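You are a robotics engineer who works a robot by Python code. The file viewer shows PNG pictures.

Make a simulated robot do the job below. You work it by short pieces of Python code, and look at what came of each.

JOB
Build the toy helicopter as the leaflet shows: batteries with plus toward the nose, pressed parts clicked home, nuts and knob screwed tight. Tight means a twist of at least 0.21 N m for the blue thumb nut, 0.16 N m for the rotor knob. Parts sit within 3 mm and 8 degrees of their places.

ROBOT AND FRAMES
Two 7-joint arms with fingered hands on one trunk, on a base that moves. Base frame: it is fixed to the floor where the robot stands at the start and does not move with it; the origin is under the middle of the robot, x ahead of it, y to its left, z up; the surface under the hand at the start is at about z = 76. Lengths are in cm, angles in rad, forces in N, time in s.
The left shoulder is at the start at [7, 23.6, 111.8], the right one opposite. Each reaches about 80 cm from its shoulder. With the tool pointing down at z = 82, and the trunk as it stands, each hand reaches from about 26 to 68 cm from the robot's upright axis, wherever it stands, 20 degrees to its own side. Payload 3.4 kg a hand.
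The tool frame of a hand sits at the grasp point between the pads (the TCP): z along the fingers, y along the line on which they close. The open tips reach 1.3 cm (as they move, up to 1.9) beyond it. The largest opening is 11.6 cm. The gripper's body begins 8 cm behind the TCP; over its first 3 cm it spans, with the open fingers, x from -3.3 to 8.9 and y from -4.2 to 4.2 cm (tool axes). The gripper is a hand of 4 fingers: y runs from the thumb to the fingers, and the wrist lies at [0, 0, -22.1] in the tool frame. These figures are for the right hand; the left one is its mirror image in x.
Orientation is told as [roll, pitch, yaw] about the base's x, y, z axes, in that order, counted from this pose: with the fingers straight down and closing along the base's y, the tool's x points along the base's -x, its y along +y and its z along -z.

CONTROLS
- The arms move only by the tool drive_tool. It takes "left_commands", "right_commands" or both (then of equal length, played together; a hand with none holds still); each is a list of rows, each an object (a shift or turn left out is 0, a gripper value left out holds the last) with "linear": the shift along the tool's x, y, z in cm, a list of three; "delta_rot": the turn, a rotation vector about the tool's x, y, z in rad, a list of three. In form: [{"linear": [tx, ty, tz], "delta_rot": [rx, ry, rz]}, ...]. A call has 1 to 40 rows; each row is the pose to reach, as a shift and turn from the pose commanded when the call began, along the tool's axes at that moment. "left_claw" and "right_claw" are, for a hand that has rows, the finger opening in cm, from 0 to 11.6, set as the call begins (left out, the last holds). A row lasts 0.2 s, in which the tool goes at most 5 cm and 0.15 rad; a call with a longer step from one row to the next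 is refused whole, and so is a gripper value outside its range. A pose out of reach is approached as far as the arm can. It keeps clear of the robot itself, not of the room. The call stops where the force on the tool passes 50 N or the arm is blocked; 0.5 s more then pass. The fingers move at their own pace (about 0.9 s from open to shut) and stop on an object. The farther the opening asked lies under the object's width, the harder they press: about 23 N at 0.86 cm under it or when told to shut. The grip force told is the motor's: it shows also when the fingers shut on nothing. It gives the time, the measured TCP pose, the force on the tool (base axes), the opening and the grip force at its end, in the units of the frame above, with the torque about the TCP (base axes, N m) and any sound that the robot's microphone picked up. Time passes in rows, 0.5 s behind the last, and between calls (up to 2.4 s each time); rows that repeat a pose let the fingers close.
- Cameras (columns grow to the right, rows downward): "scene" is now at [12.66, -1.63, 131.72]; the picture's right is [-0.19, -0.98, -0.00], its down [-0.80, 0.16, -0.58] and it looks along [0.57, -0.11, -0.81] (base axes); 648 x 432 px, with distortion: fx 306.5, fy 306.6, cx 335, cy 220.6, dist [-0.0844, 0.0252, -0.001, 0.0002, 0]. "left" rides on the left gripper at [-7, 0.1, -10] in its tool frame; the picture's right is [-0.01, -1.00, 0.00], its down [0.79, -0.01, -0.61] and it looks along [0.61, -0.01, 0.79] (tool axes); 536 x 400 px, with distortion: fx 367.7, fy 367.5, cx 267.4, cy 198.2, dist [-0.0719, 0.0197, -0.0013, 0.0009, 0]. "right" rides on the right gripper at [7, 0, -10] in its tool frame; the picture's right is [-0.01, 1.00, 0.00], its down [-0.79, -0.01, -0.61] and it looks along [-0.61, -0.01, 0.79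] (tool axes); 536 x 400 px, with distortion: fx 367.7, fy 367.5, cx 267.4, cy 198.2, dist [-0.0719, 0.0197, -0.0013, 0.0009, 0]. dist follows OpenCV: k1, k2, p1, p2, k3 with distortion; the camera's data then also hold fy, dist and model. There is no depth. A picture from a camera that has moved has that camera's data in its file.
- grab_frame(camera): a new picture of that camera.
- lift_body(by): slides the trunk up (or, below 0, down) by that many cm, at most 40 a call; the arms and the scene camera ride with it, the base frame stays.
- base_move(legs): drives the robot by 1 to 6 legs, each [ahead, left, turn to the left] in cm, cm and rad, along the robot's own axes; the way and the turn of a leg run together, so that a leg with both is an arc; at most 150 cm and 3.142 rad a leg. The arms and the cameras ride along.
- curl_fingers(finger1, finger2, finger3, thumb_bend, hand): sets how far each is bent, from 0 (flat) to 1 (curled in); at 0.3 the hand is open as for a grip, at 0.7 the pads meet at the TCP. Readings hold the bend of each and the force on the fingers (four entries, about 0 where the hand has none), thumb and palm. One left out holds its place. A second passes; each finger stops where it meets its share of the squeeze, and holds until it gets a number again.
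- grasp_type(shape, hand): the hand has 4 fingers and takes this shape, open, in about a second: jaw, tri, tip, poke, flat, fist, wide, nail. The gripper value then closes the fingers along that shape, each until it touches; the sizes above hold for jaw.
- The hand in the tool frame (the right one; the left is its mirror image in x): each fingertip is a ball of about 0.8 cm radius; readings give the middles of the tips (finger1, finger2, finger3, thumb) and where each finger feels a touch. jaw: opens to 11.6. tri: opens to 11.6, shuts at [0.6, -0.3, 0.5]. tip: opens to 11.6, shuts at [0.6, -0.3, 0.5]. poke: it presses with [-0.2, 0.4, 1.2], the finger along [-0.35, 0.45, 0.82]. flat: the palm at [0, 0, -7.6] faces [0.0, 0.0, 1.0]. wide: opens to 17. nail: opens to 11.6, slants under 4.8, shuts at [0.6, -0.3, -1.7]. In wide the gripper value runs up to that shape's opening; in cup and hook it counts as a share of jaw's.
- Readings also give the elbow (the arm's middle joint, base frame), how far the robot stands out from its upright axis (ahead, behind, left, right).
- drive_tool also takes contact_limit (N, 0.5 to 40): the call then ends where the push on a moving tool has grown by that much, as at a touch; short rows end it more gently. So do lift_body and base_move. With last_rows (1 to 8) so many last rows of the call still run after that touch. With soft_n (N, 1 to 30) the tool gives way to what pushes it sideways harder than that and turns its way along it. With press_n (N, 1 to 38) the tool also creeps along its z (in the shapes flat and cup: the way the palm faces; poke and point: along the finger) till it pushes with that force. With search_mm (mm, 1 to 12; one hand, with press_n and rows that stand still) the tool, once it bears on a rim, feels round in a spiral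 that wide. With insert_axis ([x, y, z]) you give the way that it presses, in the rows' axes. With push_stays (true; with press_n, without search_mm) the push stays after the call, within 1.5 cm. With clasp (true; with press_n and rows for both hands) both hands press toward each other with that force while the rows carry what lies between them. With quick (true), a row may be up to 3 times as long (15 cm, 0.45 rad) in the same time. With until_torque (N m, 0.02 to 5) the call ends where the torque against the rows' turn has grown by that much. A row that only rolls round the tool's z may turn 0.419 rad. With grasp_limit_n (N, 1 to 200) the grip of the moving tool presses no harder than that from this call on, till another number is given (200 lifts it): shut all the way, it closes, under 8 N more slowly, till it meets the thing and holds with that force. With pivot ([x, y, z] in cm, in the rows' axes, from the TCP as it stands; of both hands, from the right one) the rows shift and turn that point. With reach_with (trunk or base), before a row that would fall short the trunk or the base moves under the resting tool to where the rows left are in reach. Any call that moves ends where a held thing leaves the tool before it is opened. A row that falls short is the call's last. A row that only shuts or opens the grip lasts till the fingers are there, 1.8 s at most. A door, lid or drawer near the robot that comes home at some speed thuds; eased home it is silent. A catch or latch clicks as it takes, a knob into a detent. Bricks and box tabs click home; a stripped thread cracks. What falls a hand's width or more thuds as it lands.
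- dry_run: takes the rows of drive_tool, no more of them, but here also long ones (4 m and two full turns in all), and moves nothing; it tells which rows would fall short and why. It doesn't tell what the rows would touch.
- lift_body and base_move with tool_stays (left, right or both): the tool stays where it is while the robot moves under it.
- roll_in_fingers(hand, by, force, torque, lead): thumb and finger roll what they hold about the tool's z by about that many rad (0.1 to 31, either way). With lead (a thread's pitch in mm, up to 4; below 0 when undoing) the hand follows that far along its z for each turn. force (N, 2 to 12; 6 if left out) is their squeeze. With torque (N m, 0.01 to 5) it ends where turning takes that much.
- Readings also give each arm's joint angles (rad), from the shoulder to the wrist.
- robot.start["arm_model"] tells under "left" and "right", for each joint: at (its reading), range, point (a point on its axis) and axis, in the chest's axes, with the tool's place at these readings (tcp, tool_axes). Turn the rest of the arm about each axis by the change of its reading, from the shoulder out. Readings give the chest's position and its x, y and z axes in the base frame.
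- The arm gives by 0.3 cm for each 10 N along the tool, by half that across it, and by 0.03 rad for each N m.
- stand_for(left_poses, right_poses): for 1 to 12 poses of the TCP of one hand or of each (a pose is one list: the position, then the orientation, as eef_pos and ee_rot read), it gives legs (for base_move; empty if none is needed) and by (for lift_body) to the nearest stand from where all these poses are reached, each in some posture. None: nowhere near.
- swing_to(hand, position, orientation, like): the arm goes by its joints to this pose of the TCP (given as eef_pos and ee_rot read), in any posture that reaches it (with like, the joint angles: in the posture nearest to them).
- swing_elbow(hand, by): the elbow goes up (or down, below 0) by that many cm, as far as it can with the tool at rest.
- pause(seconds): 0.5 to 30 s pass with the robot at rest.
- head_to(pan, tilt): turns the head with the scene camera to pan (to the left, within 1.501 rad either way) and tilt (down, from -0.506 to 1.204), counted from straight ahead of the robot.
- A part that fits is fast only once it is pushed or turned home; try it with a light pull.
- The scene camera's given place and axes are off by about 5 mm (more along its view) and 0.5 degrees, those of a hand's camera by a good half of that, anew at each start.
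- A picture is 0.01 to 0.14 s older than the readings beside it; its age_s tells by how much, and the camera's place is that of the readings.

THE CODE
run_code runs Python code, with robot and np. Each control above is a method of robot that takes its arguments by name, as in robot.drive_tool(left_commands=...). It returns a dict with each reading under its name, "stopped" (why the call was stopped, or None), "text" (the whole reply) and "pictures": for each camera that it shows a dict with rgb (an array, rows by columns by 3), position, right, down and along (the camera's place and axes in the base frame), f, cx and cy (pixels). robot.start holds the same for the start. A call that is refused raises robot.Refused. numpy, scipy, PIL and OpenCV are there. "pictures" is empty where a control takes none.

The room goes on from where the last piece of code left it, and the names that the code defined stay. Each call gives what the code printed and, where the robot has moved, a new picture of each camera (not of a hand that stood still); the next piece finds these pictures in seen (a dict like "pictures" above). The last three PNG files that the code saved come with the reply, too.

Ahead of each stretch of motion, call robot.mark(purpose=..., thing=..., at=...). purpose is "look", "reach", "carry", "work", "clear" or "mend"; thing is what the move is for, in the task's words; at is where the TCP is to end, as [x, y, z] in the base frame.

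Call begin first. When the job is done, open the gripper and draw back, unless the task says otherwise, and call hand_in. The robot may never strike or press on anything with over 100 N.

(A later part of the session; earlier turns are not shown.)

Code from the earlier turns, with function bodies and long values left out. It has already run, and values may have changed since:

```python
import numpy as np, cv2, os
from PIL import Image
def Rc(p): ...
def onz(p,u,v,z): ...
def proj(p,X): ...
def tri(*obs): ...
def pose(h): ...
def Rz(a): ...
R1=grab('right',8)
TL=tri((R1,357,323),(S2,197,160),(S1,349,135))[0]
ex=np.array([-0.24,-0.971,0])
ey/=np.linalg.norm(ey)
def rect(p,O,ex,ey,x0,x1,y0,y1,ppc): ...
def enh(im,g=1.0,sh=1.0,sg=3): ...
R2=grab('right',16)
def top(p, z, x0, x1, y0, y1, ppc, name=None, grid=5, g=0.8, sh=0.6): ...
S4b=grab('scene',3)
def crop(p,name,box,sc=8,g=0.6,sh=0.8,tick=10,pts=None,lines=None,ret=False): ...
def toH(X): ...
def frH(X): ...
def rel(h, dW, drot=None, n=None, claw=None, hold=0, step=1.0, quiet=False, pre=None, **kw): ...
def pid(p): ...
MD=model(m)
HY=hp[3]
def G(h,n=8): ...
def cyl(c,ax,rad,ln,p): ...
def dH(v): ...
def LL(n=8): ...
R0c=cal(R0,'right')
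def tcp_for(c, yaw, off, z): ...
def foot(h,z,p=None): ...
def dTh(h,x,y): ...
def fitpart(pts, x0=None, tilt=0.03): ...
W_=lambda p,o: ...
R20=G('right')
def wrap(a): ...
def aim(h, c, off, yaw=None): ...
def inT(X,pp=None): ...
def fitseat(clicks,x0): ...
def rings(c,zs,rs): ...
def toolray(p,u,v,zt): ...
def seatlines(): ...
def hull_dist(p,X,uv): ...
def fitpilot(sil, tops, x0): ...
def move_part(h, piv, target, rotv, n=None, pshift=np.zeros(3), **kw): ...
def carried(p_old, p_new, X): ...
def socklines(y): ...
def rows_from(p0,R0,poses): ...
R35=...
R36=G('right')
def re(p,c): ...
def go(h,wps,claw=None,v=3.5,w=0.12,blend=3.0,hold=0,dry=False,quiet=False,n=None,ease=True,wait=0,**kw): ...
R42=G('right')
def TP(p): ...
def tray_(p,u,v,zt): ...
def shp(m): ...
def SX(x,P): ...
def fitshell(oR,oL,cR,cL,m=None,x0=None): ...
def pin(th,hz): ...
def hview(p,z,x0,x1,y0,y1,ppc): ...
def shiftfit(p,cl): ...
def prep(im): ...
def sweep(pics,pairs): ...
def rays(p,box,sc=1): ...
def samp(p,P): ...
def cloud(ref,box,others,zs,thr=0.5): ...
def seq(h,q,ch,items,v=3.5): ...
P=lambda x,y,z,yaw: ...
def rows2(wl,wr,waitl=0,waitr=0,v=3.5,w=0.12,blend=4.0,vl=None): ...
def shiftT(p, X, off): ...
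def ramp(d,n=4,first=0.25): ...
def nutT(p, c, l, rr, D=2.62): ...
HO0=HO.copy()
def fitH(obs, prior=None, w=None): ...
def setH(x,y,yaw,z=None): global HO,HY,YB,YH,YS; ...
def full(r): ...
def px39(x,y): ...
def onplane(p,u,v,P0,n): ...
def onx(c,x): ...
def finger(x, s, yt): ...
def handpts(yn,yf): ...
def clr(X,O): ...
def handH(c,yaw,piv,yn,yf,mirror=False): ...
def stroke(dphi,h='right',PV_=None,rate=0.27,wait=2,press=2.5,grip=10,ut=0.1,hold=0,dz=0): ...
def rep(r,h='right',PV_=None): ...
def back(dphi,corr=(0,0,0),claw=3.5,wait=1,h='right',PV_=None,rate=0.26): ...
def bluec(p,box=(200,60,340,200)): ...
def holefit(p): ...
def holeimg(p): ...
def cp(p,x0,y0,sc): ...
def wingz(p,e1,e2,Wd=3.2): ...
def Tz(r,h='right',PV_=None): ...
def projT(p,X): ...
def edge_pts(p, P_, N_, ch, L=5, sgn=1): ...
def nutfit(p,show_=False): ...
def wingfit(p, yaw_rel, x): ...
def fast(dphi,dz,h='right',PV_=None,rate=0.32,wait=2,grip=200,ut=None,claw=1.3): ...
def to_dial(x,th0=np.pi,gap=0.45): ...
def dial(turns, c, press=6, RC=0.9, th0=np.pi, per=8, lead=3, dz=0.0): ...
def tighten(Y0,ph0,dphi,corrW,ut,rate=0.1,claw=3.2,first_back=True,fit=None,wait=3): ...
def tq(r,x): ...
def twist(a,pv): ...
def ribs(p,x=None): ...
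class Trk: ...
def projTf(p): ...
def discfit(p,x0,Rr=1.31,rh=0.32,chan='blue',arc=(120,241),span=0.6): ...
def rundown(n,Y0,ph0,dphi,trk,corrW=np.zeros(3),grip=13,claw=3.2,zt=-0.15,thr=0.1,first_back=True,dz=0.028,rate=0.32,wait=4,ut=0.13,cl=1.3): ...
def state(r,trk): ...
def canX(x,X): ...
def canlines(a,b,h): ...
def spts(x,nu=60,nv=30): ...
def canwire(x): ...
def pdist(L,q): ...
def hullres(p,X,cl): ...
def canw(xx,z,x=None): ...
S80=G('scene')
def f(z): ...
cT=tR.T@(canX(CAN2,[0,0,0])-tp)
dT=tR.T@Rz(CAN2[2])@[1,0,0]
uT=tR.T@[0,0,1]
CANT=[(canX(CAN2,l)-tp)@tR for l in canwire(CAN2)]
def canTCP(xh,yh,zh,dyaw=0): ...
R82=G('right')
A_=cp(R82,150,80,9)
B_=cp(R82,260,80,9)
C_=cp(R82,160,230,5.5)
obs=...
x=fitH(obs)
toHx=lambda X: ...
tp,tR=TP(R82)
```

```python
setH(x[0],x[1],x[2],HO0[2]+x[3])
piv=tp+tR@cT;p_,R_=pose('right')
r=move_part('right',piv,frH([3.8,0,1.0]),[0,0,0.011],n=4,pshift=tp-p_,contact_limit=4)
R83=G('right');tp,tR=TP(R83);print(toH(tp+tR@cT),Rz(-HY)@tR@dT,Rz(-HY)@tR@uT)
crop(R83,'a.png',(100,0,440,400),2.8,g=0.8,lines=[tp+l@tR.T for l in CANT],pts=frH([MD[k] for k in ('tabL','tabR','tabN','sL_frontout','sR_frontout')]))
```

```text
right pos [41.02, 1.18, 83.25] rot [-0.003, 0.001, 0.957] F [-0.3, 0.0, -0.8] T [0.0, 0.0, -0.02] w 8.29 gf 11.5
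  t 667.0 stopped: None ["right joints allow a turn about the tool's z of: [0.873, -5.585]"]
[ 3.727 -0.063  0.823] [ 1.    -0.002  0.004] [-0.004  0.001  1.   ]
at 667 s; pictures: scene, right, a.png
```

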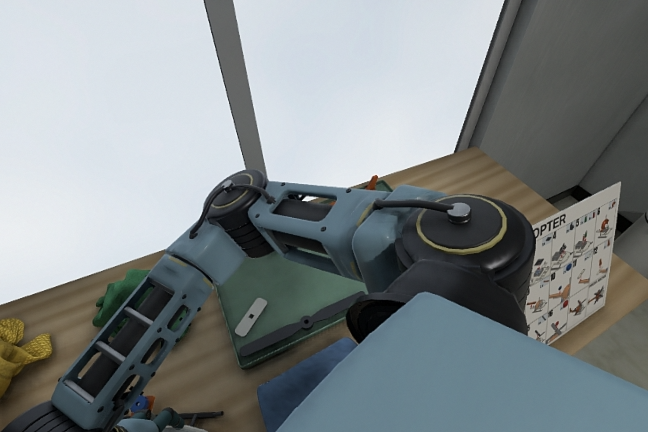

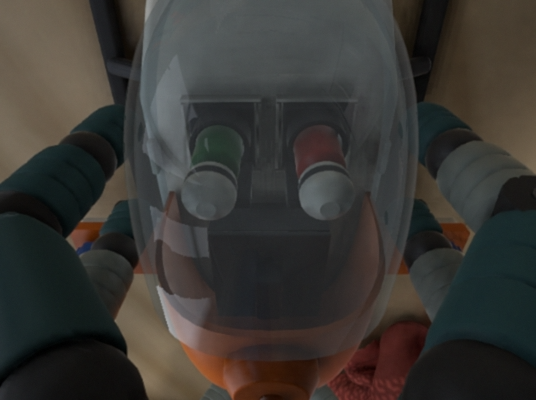

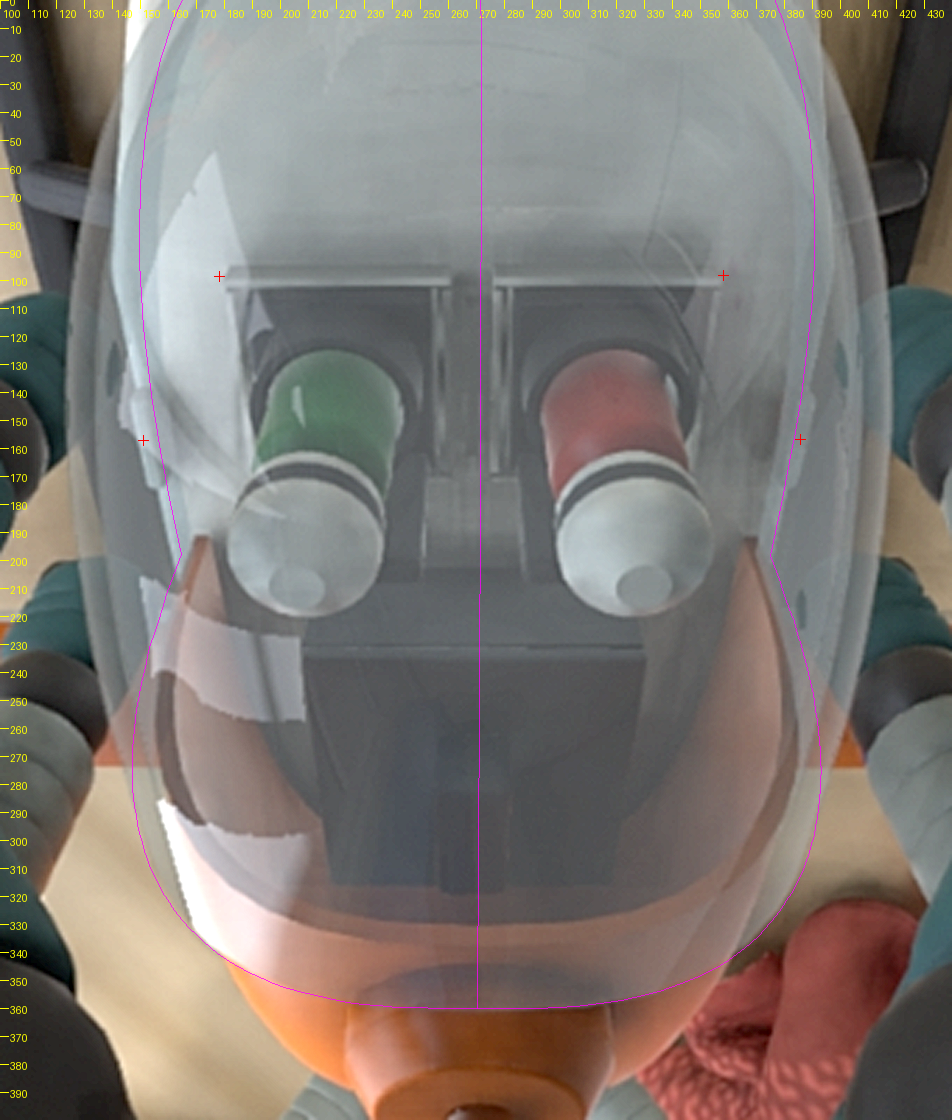

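```python
A_=cp(R83,100,0,2.8)
obs=[('sL_frontout',A_(226,279)),('sR_frontout',A_(718,278)),([3.5,4.68,0],A_(195,537)),([3.5,-4.68,0],A_(757,537))]
x=fitH(obs);c_=toHx(tp+tR@cT);print(c_,Rz(-x[2])@tR@dT)
d=Rz(x[2])@np.array([np.clip(3.67-c_[0],-0.12,0.1),-c_[1],0]);print(d)
robot.mark(purpose='work',thing='clear canopy',at=[float(v) for v in pose('right')[0]+d-[0,0,1.0]])
r=rel('right',d+[0,0,-1.5],n=6,pre=d,contact_limit=3)
R84=G('right');tp,tR=TP(R84);print(toHx(tp+tR@cT));print(r['left_force'],r['left_wrist_torque'])
crop(R84,'a.png',(100,0,440,400),2.8,g=0.8,lines=[tp+l@tR.T for l in CANT])
```

```text
H [44.951  6.436 -2.187 -0.025] [-0.5  0.7  1.5  0.  -0.1  0.  -1.1 -0.8 -0.2]
[ 3.836 -0.022  0.969] [ 1.    -0.006  0.004]
[0.088 0.085 0.   ]
right pos [41.21, 1.28, 82.41] rot [-0.003, -0.001, 0.957] F [1.3, 0.2, -0.7] T [0.0, -0.04, -0.02] w 8.29 gf 12.3
  t 668.8 stopped: stopped in row 7 (right hand): the force on the tool changed by as much as was asked; the commanded pose now lies on the row's line, as far along as the tool got ["right joints allow a turn about the tool's z of: [0.873, -5.585]", 'heard: snap', "stopped in row 7 (right hand): the force on the tool changed by as much as was asked; the commanded pose now lies on the row's line, as far along as the tool got"]
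  tips [[1.94, 4.81, 0.47], [-1.94, 5.04, 0.48], [-1.91, -5.13, 0.5], [1.92, -4.77, 0.57]] ff [9.8, 10.8, 10.5, 0.0, 10.8, 0.0]
[3.722 0.006 0.224]
[-0.6, -1.2, -0.5] [0.01, 0.02, -0.15]
at 669 s; pictures: scene, right, a.png
```

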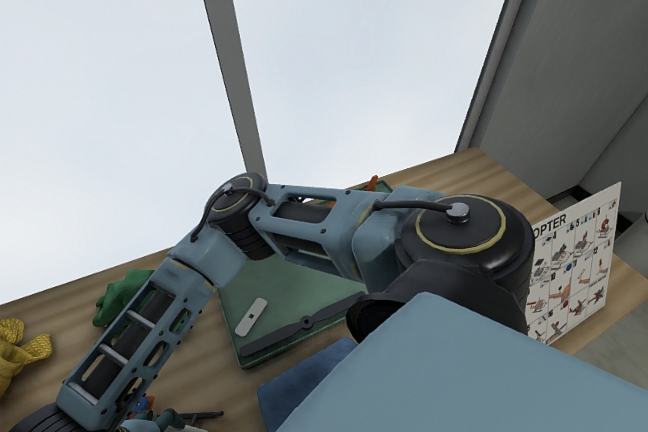

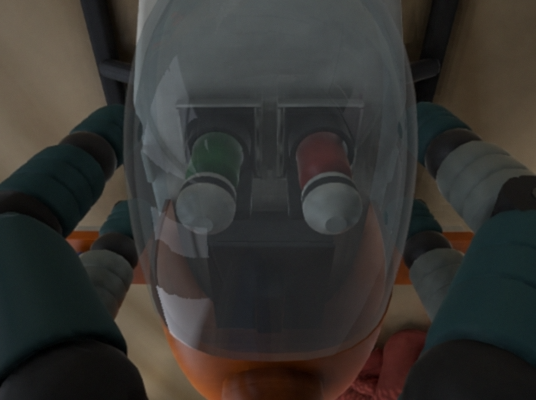

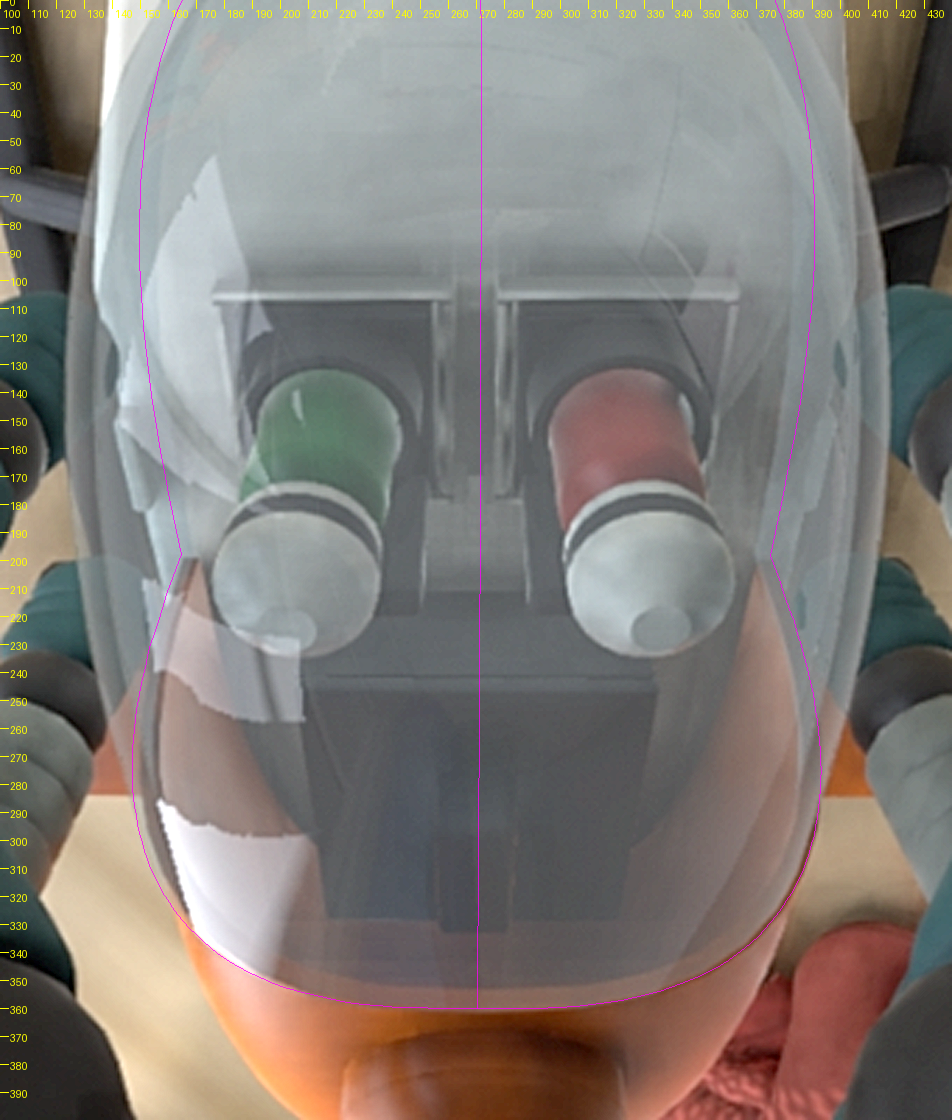

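```python
r=rel('right',[0,0,-0.3],n=3,contact_limit=8)
z1=pose('right')[0][2];f1=r['right_force'][2]
r=rel('right',[0,0,0.1+0.03*max(f1,0)+0.08],n=3,hold=2,contact_limit=max(f1,0)+3);print(r.get('right_mean force'),r['left_force'])
R85=G('right');crop(R85,'a.png',(100,0,440,400),2.8,g=0.8)
```

```text
right pos [41.21, 1.28, 82.39] rot [-0.001, -0.001, 0.957] F [0.5, -0.2, 3.2] T [0.01, -0.04, -0.01] w 8.29 gf 11.9
  t 669.6 stopped: None ["right joints allow a turn about the tool's z of: [0.873, -5.585]"]
  tips [[1.94, 4.81, 0.47], [-1.94, 5.04, 0.48], [-1.91, -5.13, 0.5], [1.92, -4.77, 0.57]] ff [10.0, 10.8, 10.5, 0.0, 11.0, 0.1]
right pos [41.22, 1.28, 82.41] rot [-0.003, -0.001, 0.957] F [-0.5, -0.7, -0.4] T [0.02, -0.04, 0.02] w 8.29 gf 11.8
  t 670.8 stopped: None ["right joints allow a turn about the tool's z of: [0.873, -5.585]"]
  tips [[1.94, 4.81, 0.47], [-1.94, 5.04, 0.48], [-1.91, -5.13, 0.5], [1.92, -4.77, 0.57]] ff [10.0, 11.1, 10.3, 0.0, 10.8, 0.0]
[-0.57, -0.51, -1.0] [-1.1, -1.3, -0.1]
at 671 s; pictures: scene, a.png
```

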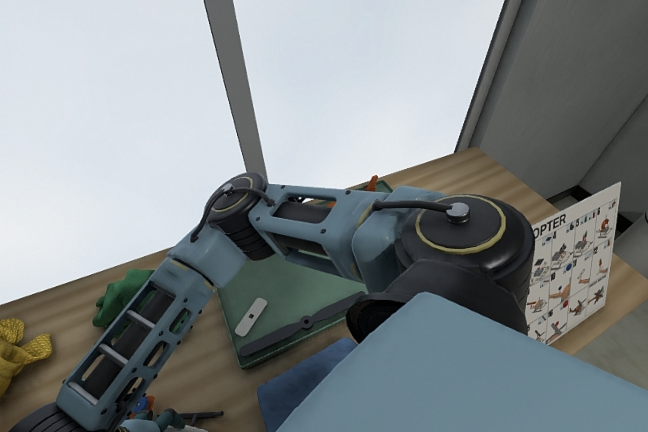

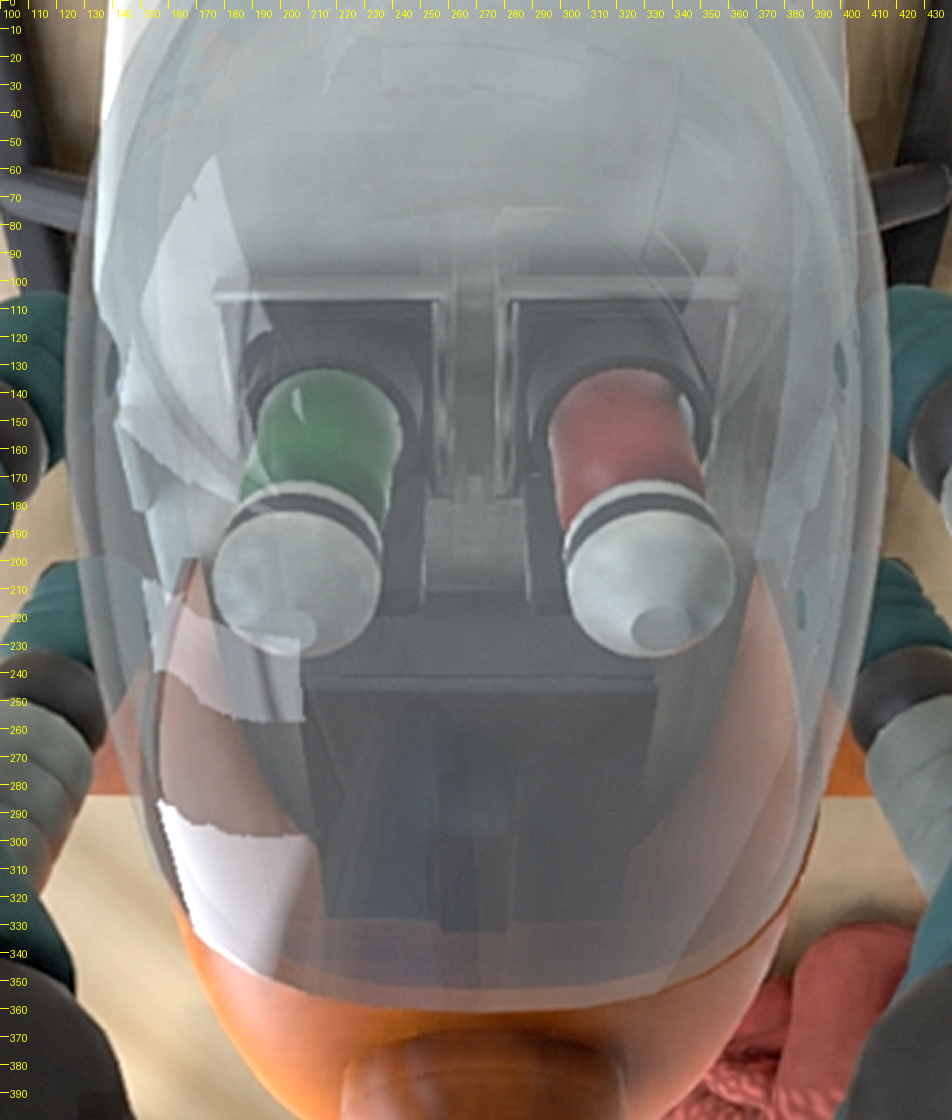

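```python
r=rel('right',[0,0,0.2],n=2,hold=3);print(r.get('right_mean force'),r.get('left_mean force'))
R86=G('right');print(np.abs(R86['rgb'].astype(float)-R85['rgb'])[90:240,170:370].mean())
g=lambda p,b:cv2.cvtColor(p['rgb'],cv2.COLOR_RGB2GRAY)[b[1]:b[3],b[0]:b[2]].astype(np.float32)
for b in ((170,90,370,240),(60,0,130,90)):print(cv2.phaseCorrelate(g(R85,b),g(R86,b)))
```

```text
right pos [41.21, 1.26, 82.45] rot [-0.003, -0.001, 0.957] F [0.4, 1.5, -4.7] T [0.02, -0.02, 0.05] w 8.29 gf 11.6
  t 671.9 stopped: None ["right joints allow a turn about the tool's z of: [0.873, -5.585]"]
  tips [[1.94, 4.81, 0.47], [-1.94, 5.04, 0.48], [-1.91, -5.13, 0.5], [1.92, -4.77, 0.57]] ff [9.8, 10.9, 10.3, 0.1, 10.7, 0.1]
[1.24, 1.53, -4.0] [-1.41, -1.01, -0.21]
1.632411111111111
((-0.0005527710570163435, 0.13616498048789083), 0.9540923062642416)
((0.34743602223289827, 0.04473980515582099), 0.984051697636828)
at 672 s; pictures: scene
```

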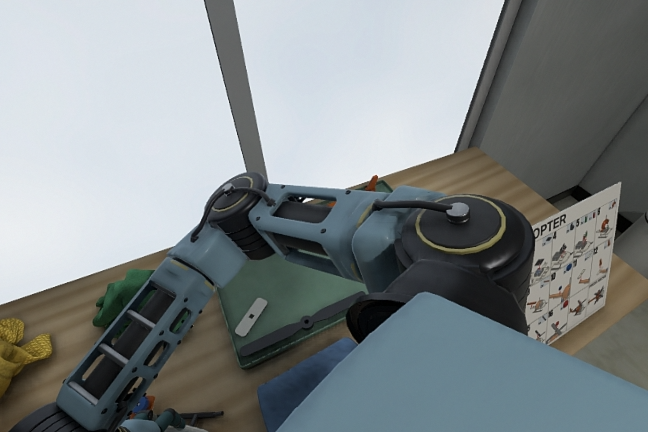

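```python
names=[k for k,v in list(globals().items()) if isinstance(v,dict) and 'rgb' in v and 'position' in v and k[0] in 'RSL' and k[1].isdigit()]
def inview(X,marg=25):
    out=[]
    for k in names:
        p=globals()[k];c=(np.array(X)-p['position'])@Rc(p)
        if c[2]<3 or abs(c[0]/c[2])>1.1 or abs(c[1]/c[2])>0.8:continue
        uv=proj(p,X);H_,W_=p['rgb'].shape[:2]
        if marg<uv[0]<W_-marg and marg<uv[1]<H_-marg: out.append((round(float(c[2]/p['f']*10),2),k,uv.round(0).tolist(),(-np.array(p['along'])).round(1).tolist()))
    return sorted(out)
for X in ([72,-48,78],[69.2,-62,78],[68.3,-70,79]):
    print(X);[print('  ',o) for o in inview(X)[:9]]
print(TL,ex,ey)
im=rect(R1,TL,ex,ey,0,42,0,30,32);Image.fromarray(enh(im,0.8,0.8,3)).save('a.png')
im=rect(R2,TL,ex,ey,0,42,0,30,32);Image.fromarray(enh(im,0.8,0.8,3)).save('b.png')
```

```text
[72, -48, 78]
   (0.69, 'R20', [478.0, 308.0], [0.2, 0.6, 0.8])
   (0.81, 'R42', [492.0, 264.0], [-0.6, 0.2, 0.8])
   (0.81, 'R43', [494.0, 263.0], [-0.6, 0.2, 0.8])
   (0.81, 'R43b', [494.0, 263.0], [-0.6, 0.2, 0.8])
   (0.82, 'R44', [489.0, 253.0], [-0.6, 0.2, 0.8])
   (0.84, 'R40', [485.0, 277.0], [-0.6, 0.2, 0.8])
   (0.84, 'R41', [484.0, 281.0], [-0.6, 0.2, 0.8])
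   (0.87, 'R35', [429.0, 354.0], [-0.5, -0.4, 0.8])
   (0.93, 'R39', [469.0, 234.0], [-0.6, 0.2, 0.8])
[69.2, -62, 78]
   (0.6, 'R36', [354.0, 330.0], [-0.5, -0.4, 0.8])
   (0.7, 'R35', [337.0, 278.0], [-0.5, -0.4, 0.8])
   (0.82, 'R48', [99.0, 363.0], [-0.6, -0.1, 0.8])
   (0.84, 'R42', [320.0, 284.0], [-0.6, 0.2, 0.8])
   (0.84, 'R43', [322.0, 283.0], [-0.6, 0.2, 0.8])
   (0.84, 'R43b', [322.0, 283.0], [-0.6, 0.2, 0.8])
   (0.86, 'R44', [321.0, 273.0], [-0.6, 0.2, 0.8])
   (0.88, 'R40', [320.0, 297.0], [-0.6, 0.2, 0.8])
   (0.88, 'R41', [320.0, 300.0], [-0.6, 0.2, 0.8])
[68.3, -70, 79]
   (0.49, 'R36', [253.0, 286.0], [-0.5, -0.4, 0.8])
   (0.58, 'R35', [250.0, 229.0], [-0.5, -0.4, 0.8])
   (0.85, 'R42', [229.0, 308.0], [-0.6, 0.2, 0.8])
   (0.85, 'R43', [231.0, 307.0], [-0.6, 0.2, 0.8])
   (0.85, 'R43b', [231.0, 307.0], [-0.6, 0.2, 0.8])
   (0.87, 'R44', [231.0, 297.0], [-0.6, 0.2, 0.8])
   (0.89, 'R40', [232.0, 320.0], [-0.6, 0.2, 0.8])
   (0.89, 'R41', [232.0, 323.0], [-0.6, 0.2, 0.8])
   (0.99, 'R39', [242.0, 279.0], [-0.6, 0.2, 0.8])
[ 29.884 -48.069 102.645] [-0.24  -0.971  0.   ] [-0.465  0.108 -0.879]
at 672 s; pictures: a.png, b.png
```

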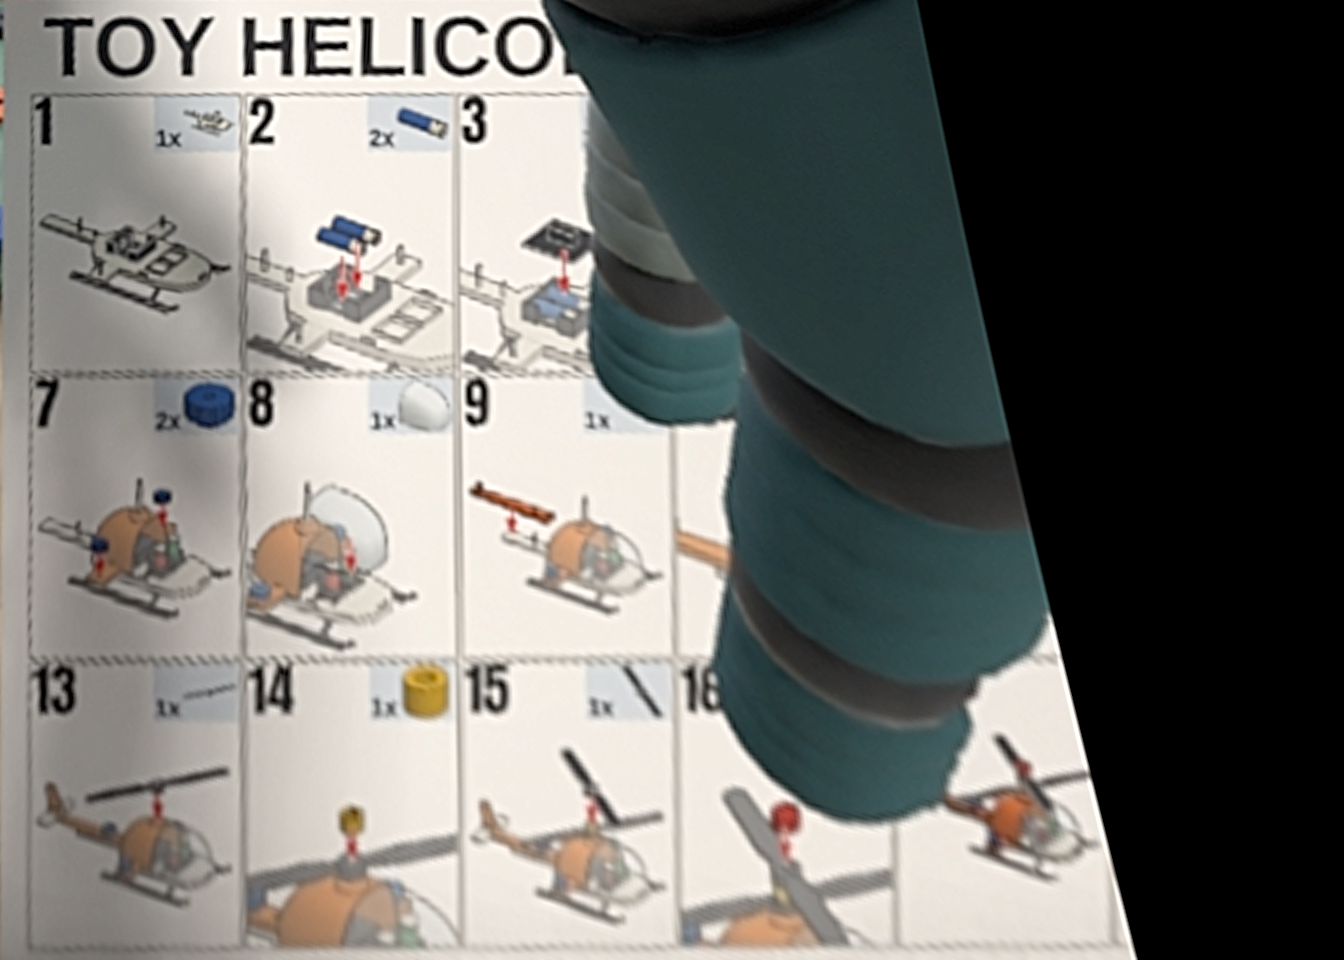

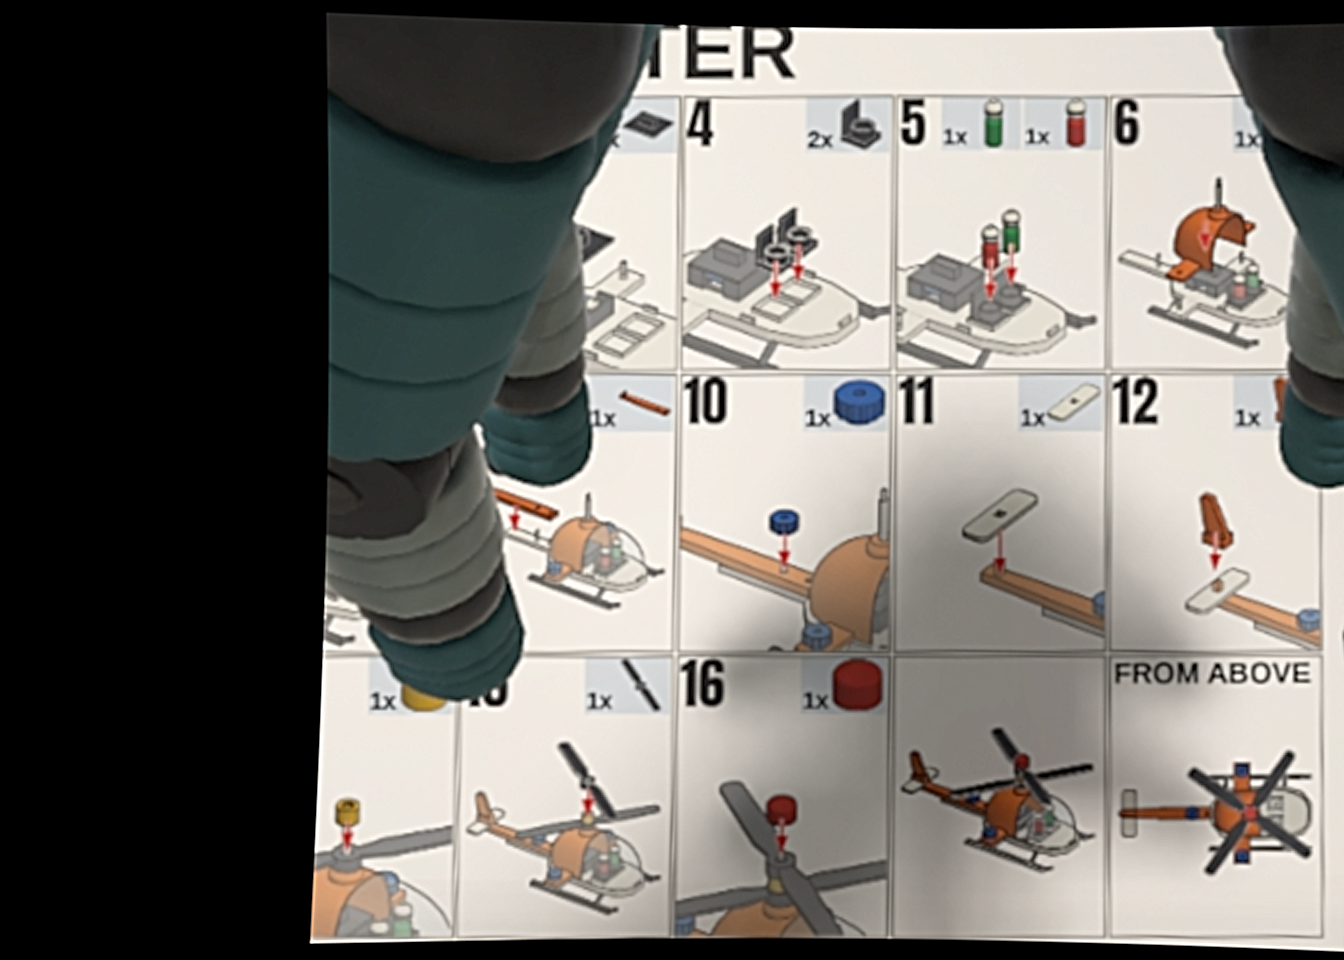

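```python
crop(R42,'a.png',(200,230,536,345),4);A_=cp(R42,200,230,4)
crop(R35,'b.png',(220,190,470,400),5);B_=cp(R35,220,190,5)
crop(R36,'c.png',(210,235,430,400),5.5);C_=cp(R36,210,235,5.5)
```

```text
at 672 s; pictures: a.png, b.png, c.png
```

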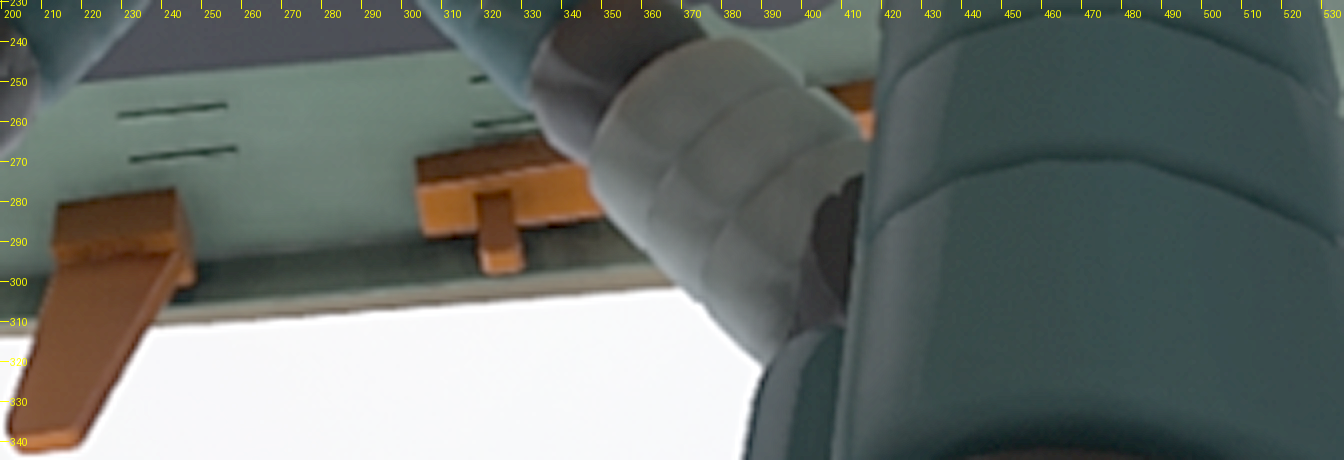

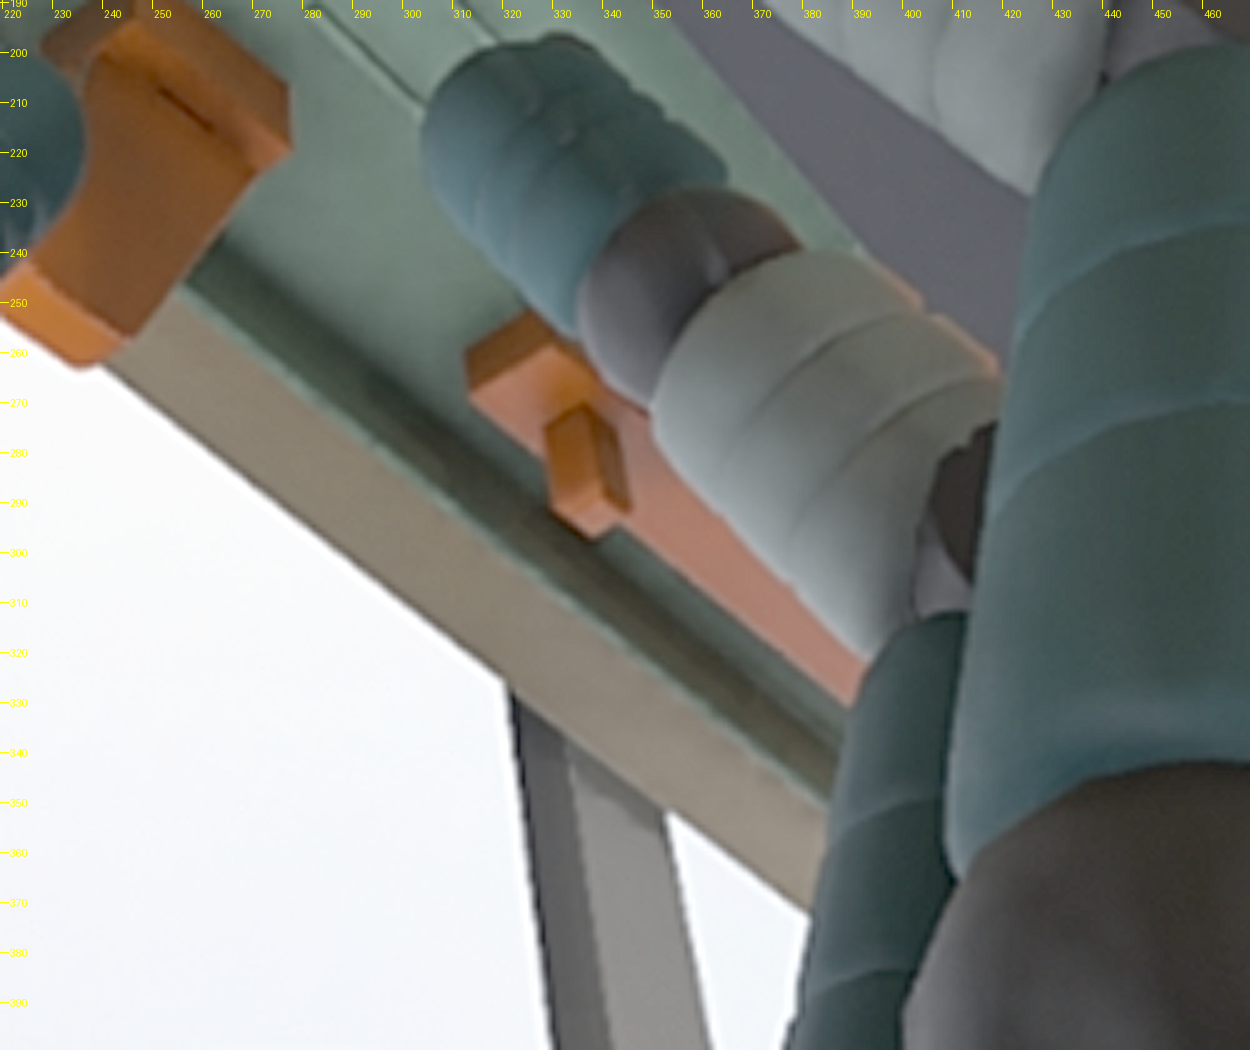

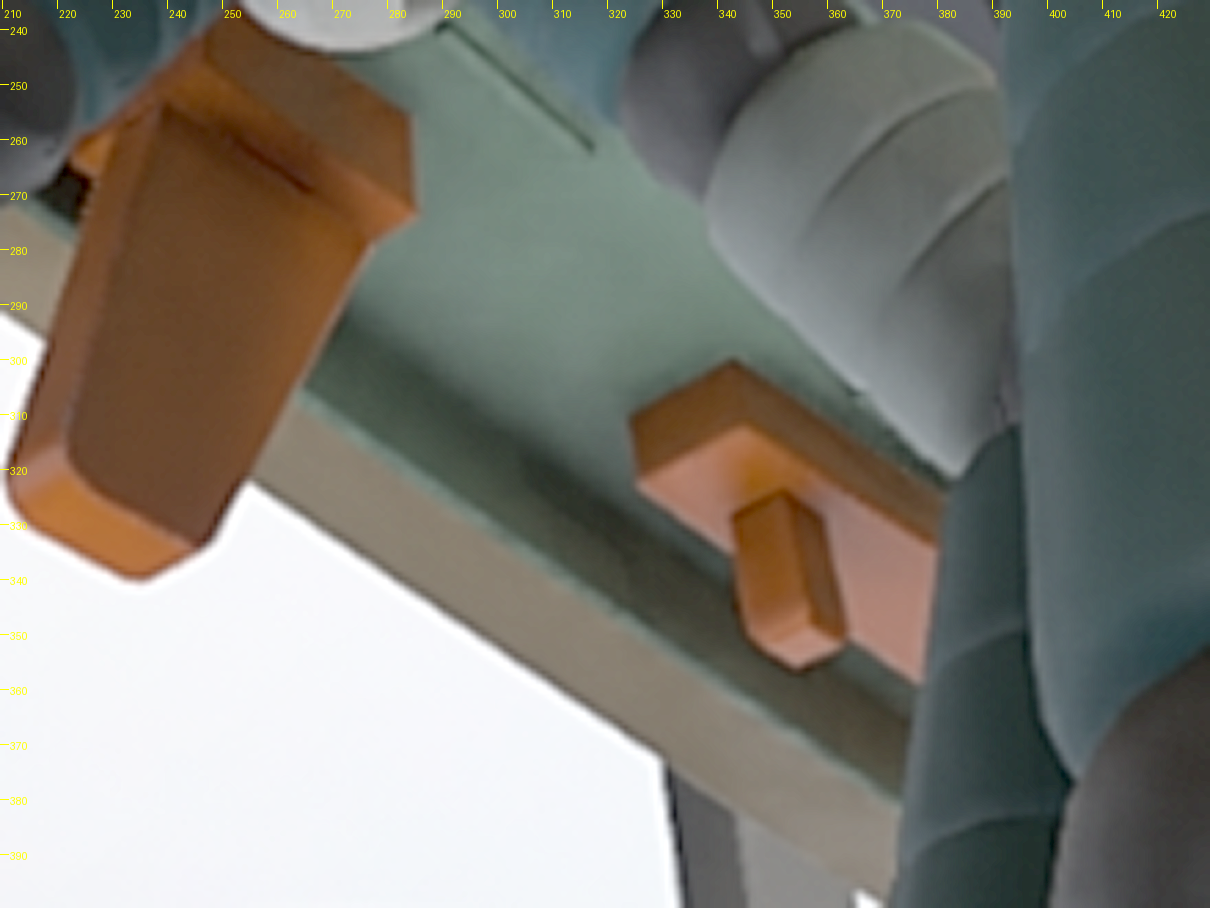

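```python
for n,o in dict(floorN=(C_(733,360),B_(527,310),A_(415,158)),topN=(C_(745,425),B_(552,343),A_(418,186)),topF=(C_(640,485),B_(470,392),A_(423,236)),pegtop=(C_(800,645),B_(590,522),A_(502,265)),
   pegbase_rearN=(C_(783,490),B_(582,403),A_(476,195)),pegbase_frontN=(C_(822,515),B_(615,422),A_(510,191)),
   finbase_frontN_floor=(C_(408,117),B_(287,88),A_(175,189)),finbase_frontN_top=(C_(417,210),B_(293,148),A_(179,228)),finbase_rearN_top=(C_(208,62),B_(140,22),A_(52,250)),
   fintop_frontN=(C_(200,548),B_(130,338),A_(80,432))).items(): print(n,*tri(*o))
crop(R20,'a.png',(400,220,536,400),5);crop(R0c,'b.png',(60,225,260,310),6);crop(S4b,'c.png',(270,165,420,225),8)
```

```text
floorN [ 68.669 -63.185  76.504] [0.11, 0.12, 0.12]
topN [ 68.521 -63.173  77.385] [0.15, 0.07, 0.08]
topF [ 69.876 -63.518  77.547] [0.13, 0.11, 0.03]
pegtop [ 69.54  -61.806  79.115] [0.08, 0.02, 0.07]
pegbase_rearN [ 69.101 -62.066  77.485] [0.12, 0.06, 0.06]
pegbase_frontN [ 69.181 -61.356  77.484] [0.13, 0.12, 0.02]
finbase_frontN_floor [ 67.61  -68.482  76.549] [0.1, 0.05, 0.06]
finbase_frontN_top [ 67.676 -68.371  77.63 ] [0.12, 0.07, 0.05]
finbase_rearN_top [ 67.086 -71.14   77.844] [0.1, 0.09, 0.01]
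fintop_frontN [ 67.928 -70.464  81.927] [0.11, 0.12, 0.03]
at 672 s; pictures: a.png, b.png, c.png
```

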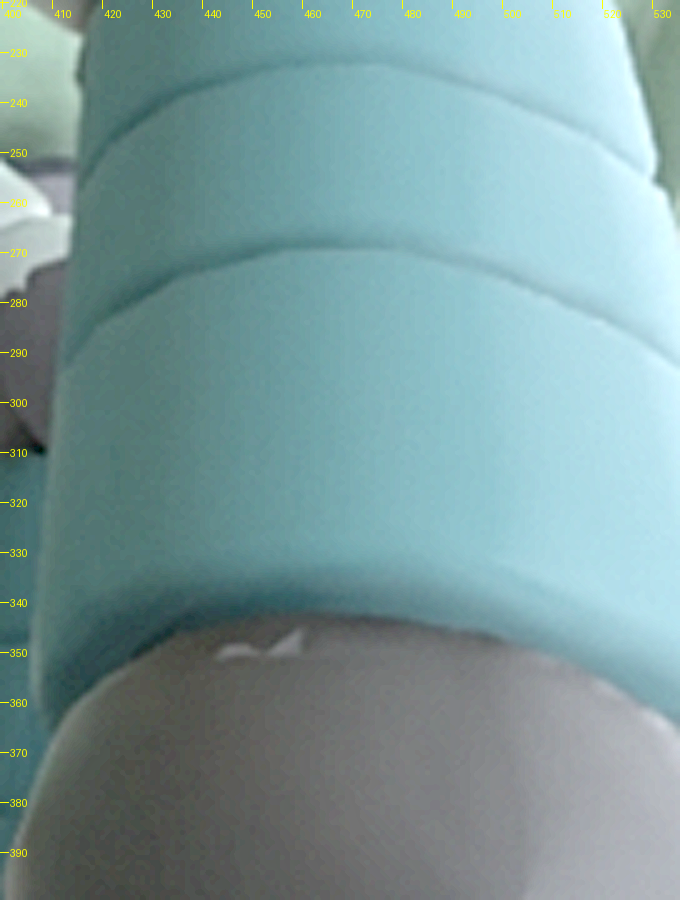

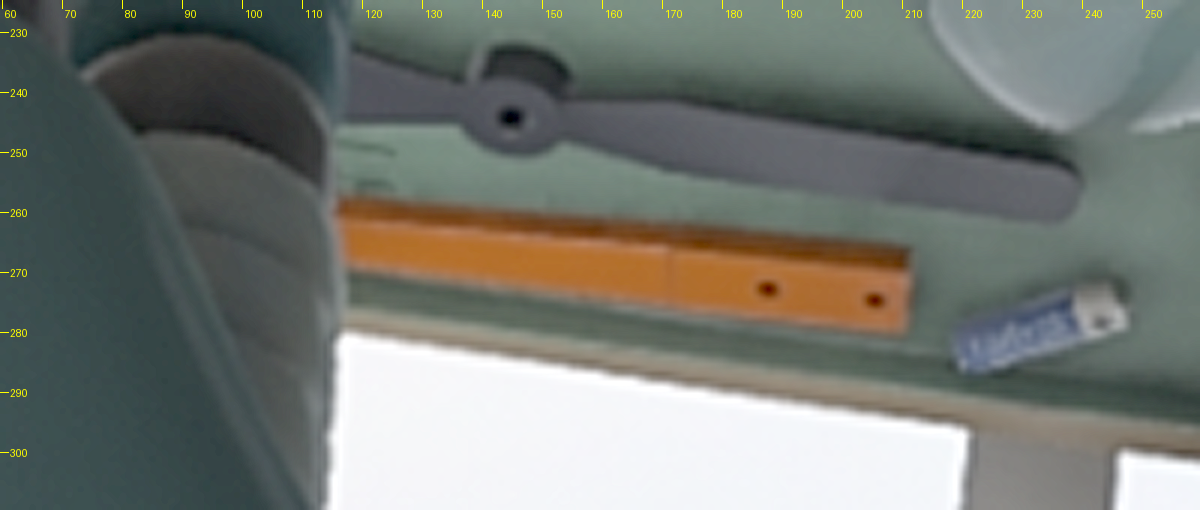

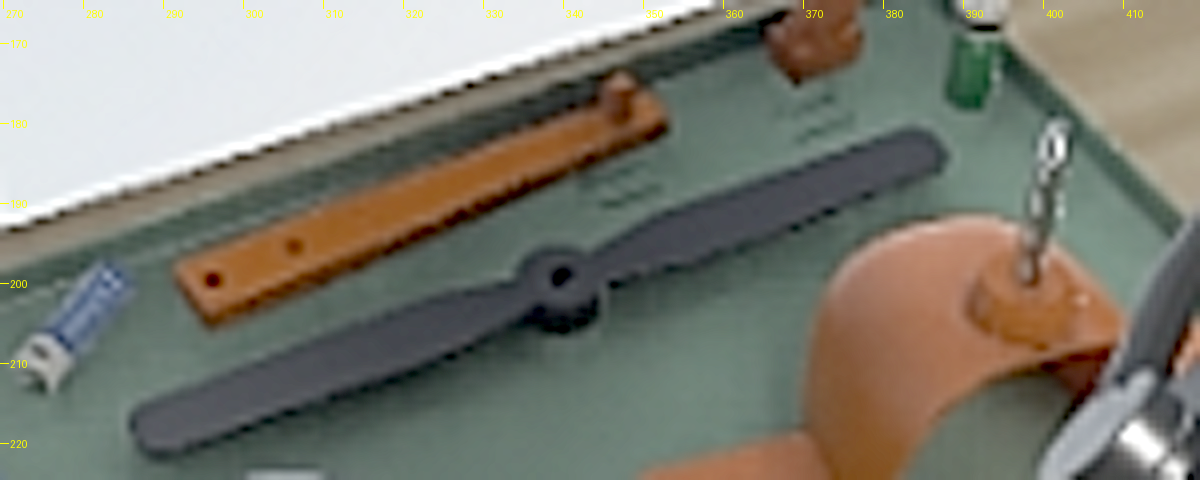

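```python
B_=cp(R0c,60,225,6);C_=cp(S4b,270,165,8)
for n,o in dict(h1=(B_(875,300),C_(213,280)),h2=(B_(768,289),C_(294,246)),topN=(B_(910,270),C_(212,312)),topF=(B_(907,332),C_(174,267)),hub=(B_(511,117),C_(561,276))).items(): print(n,*tri(*o),onz(*o[0],77.5),onz(*o[1],77.5))
print('step',onz(*B_(673,250),77.5),onz(*B_(668,305),77.5))
im=top(R0c,77.5,60,80,-70,-30,30,'a.png',grid=2)
im=top(S80,77.5,38,82,-76,-14,20,'b.png',grid=4)
im=top(S4b,77.5,60,80,-76,-30,26,'c.png',grid=2)
```

```text
h1 [ 72.349 -46.779  76.766] [0.31, 0.31] [ 71.918 -46.807  77.5  ] [ 71.351 -46.134  77.5  ]
h2 [ 71.838 -49.665  76.836] [0.29, 0.29] [ 71.455 -49.664  77.5  ] [ 70.941 -49.028  77.5  ]
topN [ 70.715 -45.629  77.225] [0.24, 0.24] [ 70.723 -45.725  77.5  ] [ 70.206 -45.29   77.5  ]
topF [ 73.349 -45.978  77.079] [0.29, 0.29] [ 73.241 -46.077  77.5  ] [ 72.636 -45.515  77.5  ]
hub [ 64.829 -55.144  77.297] [0.28, 0.28] [ 64.961 -55.289  77.5  ] [ 64.39  -54.729  77.5  ]
step [ 69.898 -51.989  77.5  ] [ 72.094 -52.51   77.5  ]
at 672 s; pictures: a.png, b.png, c.png
```

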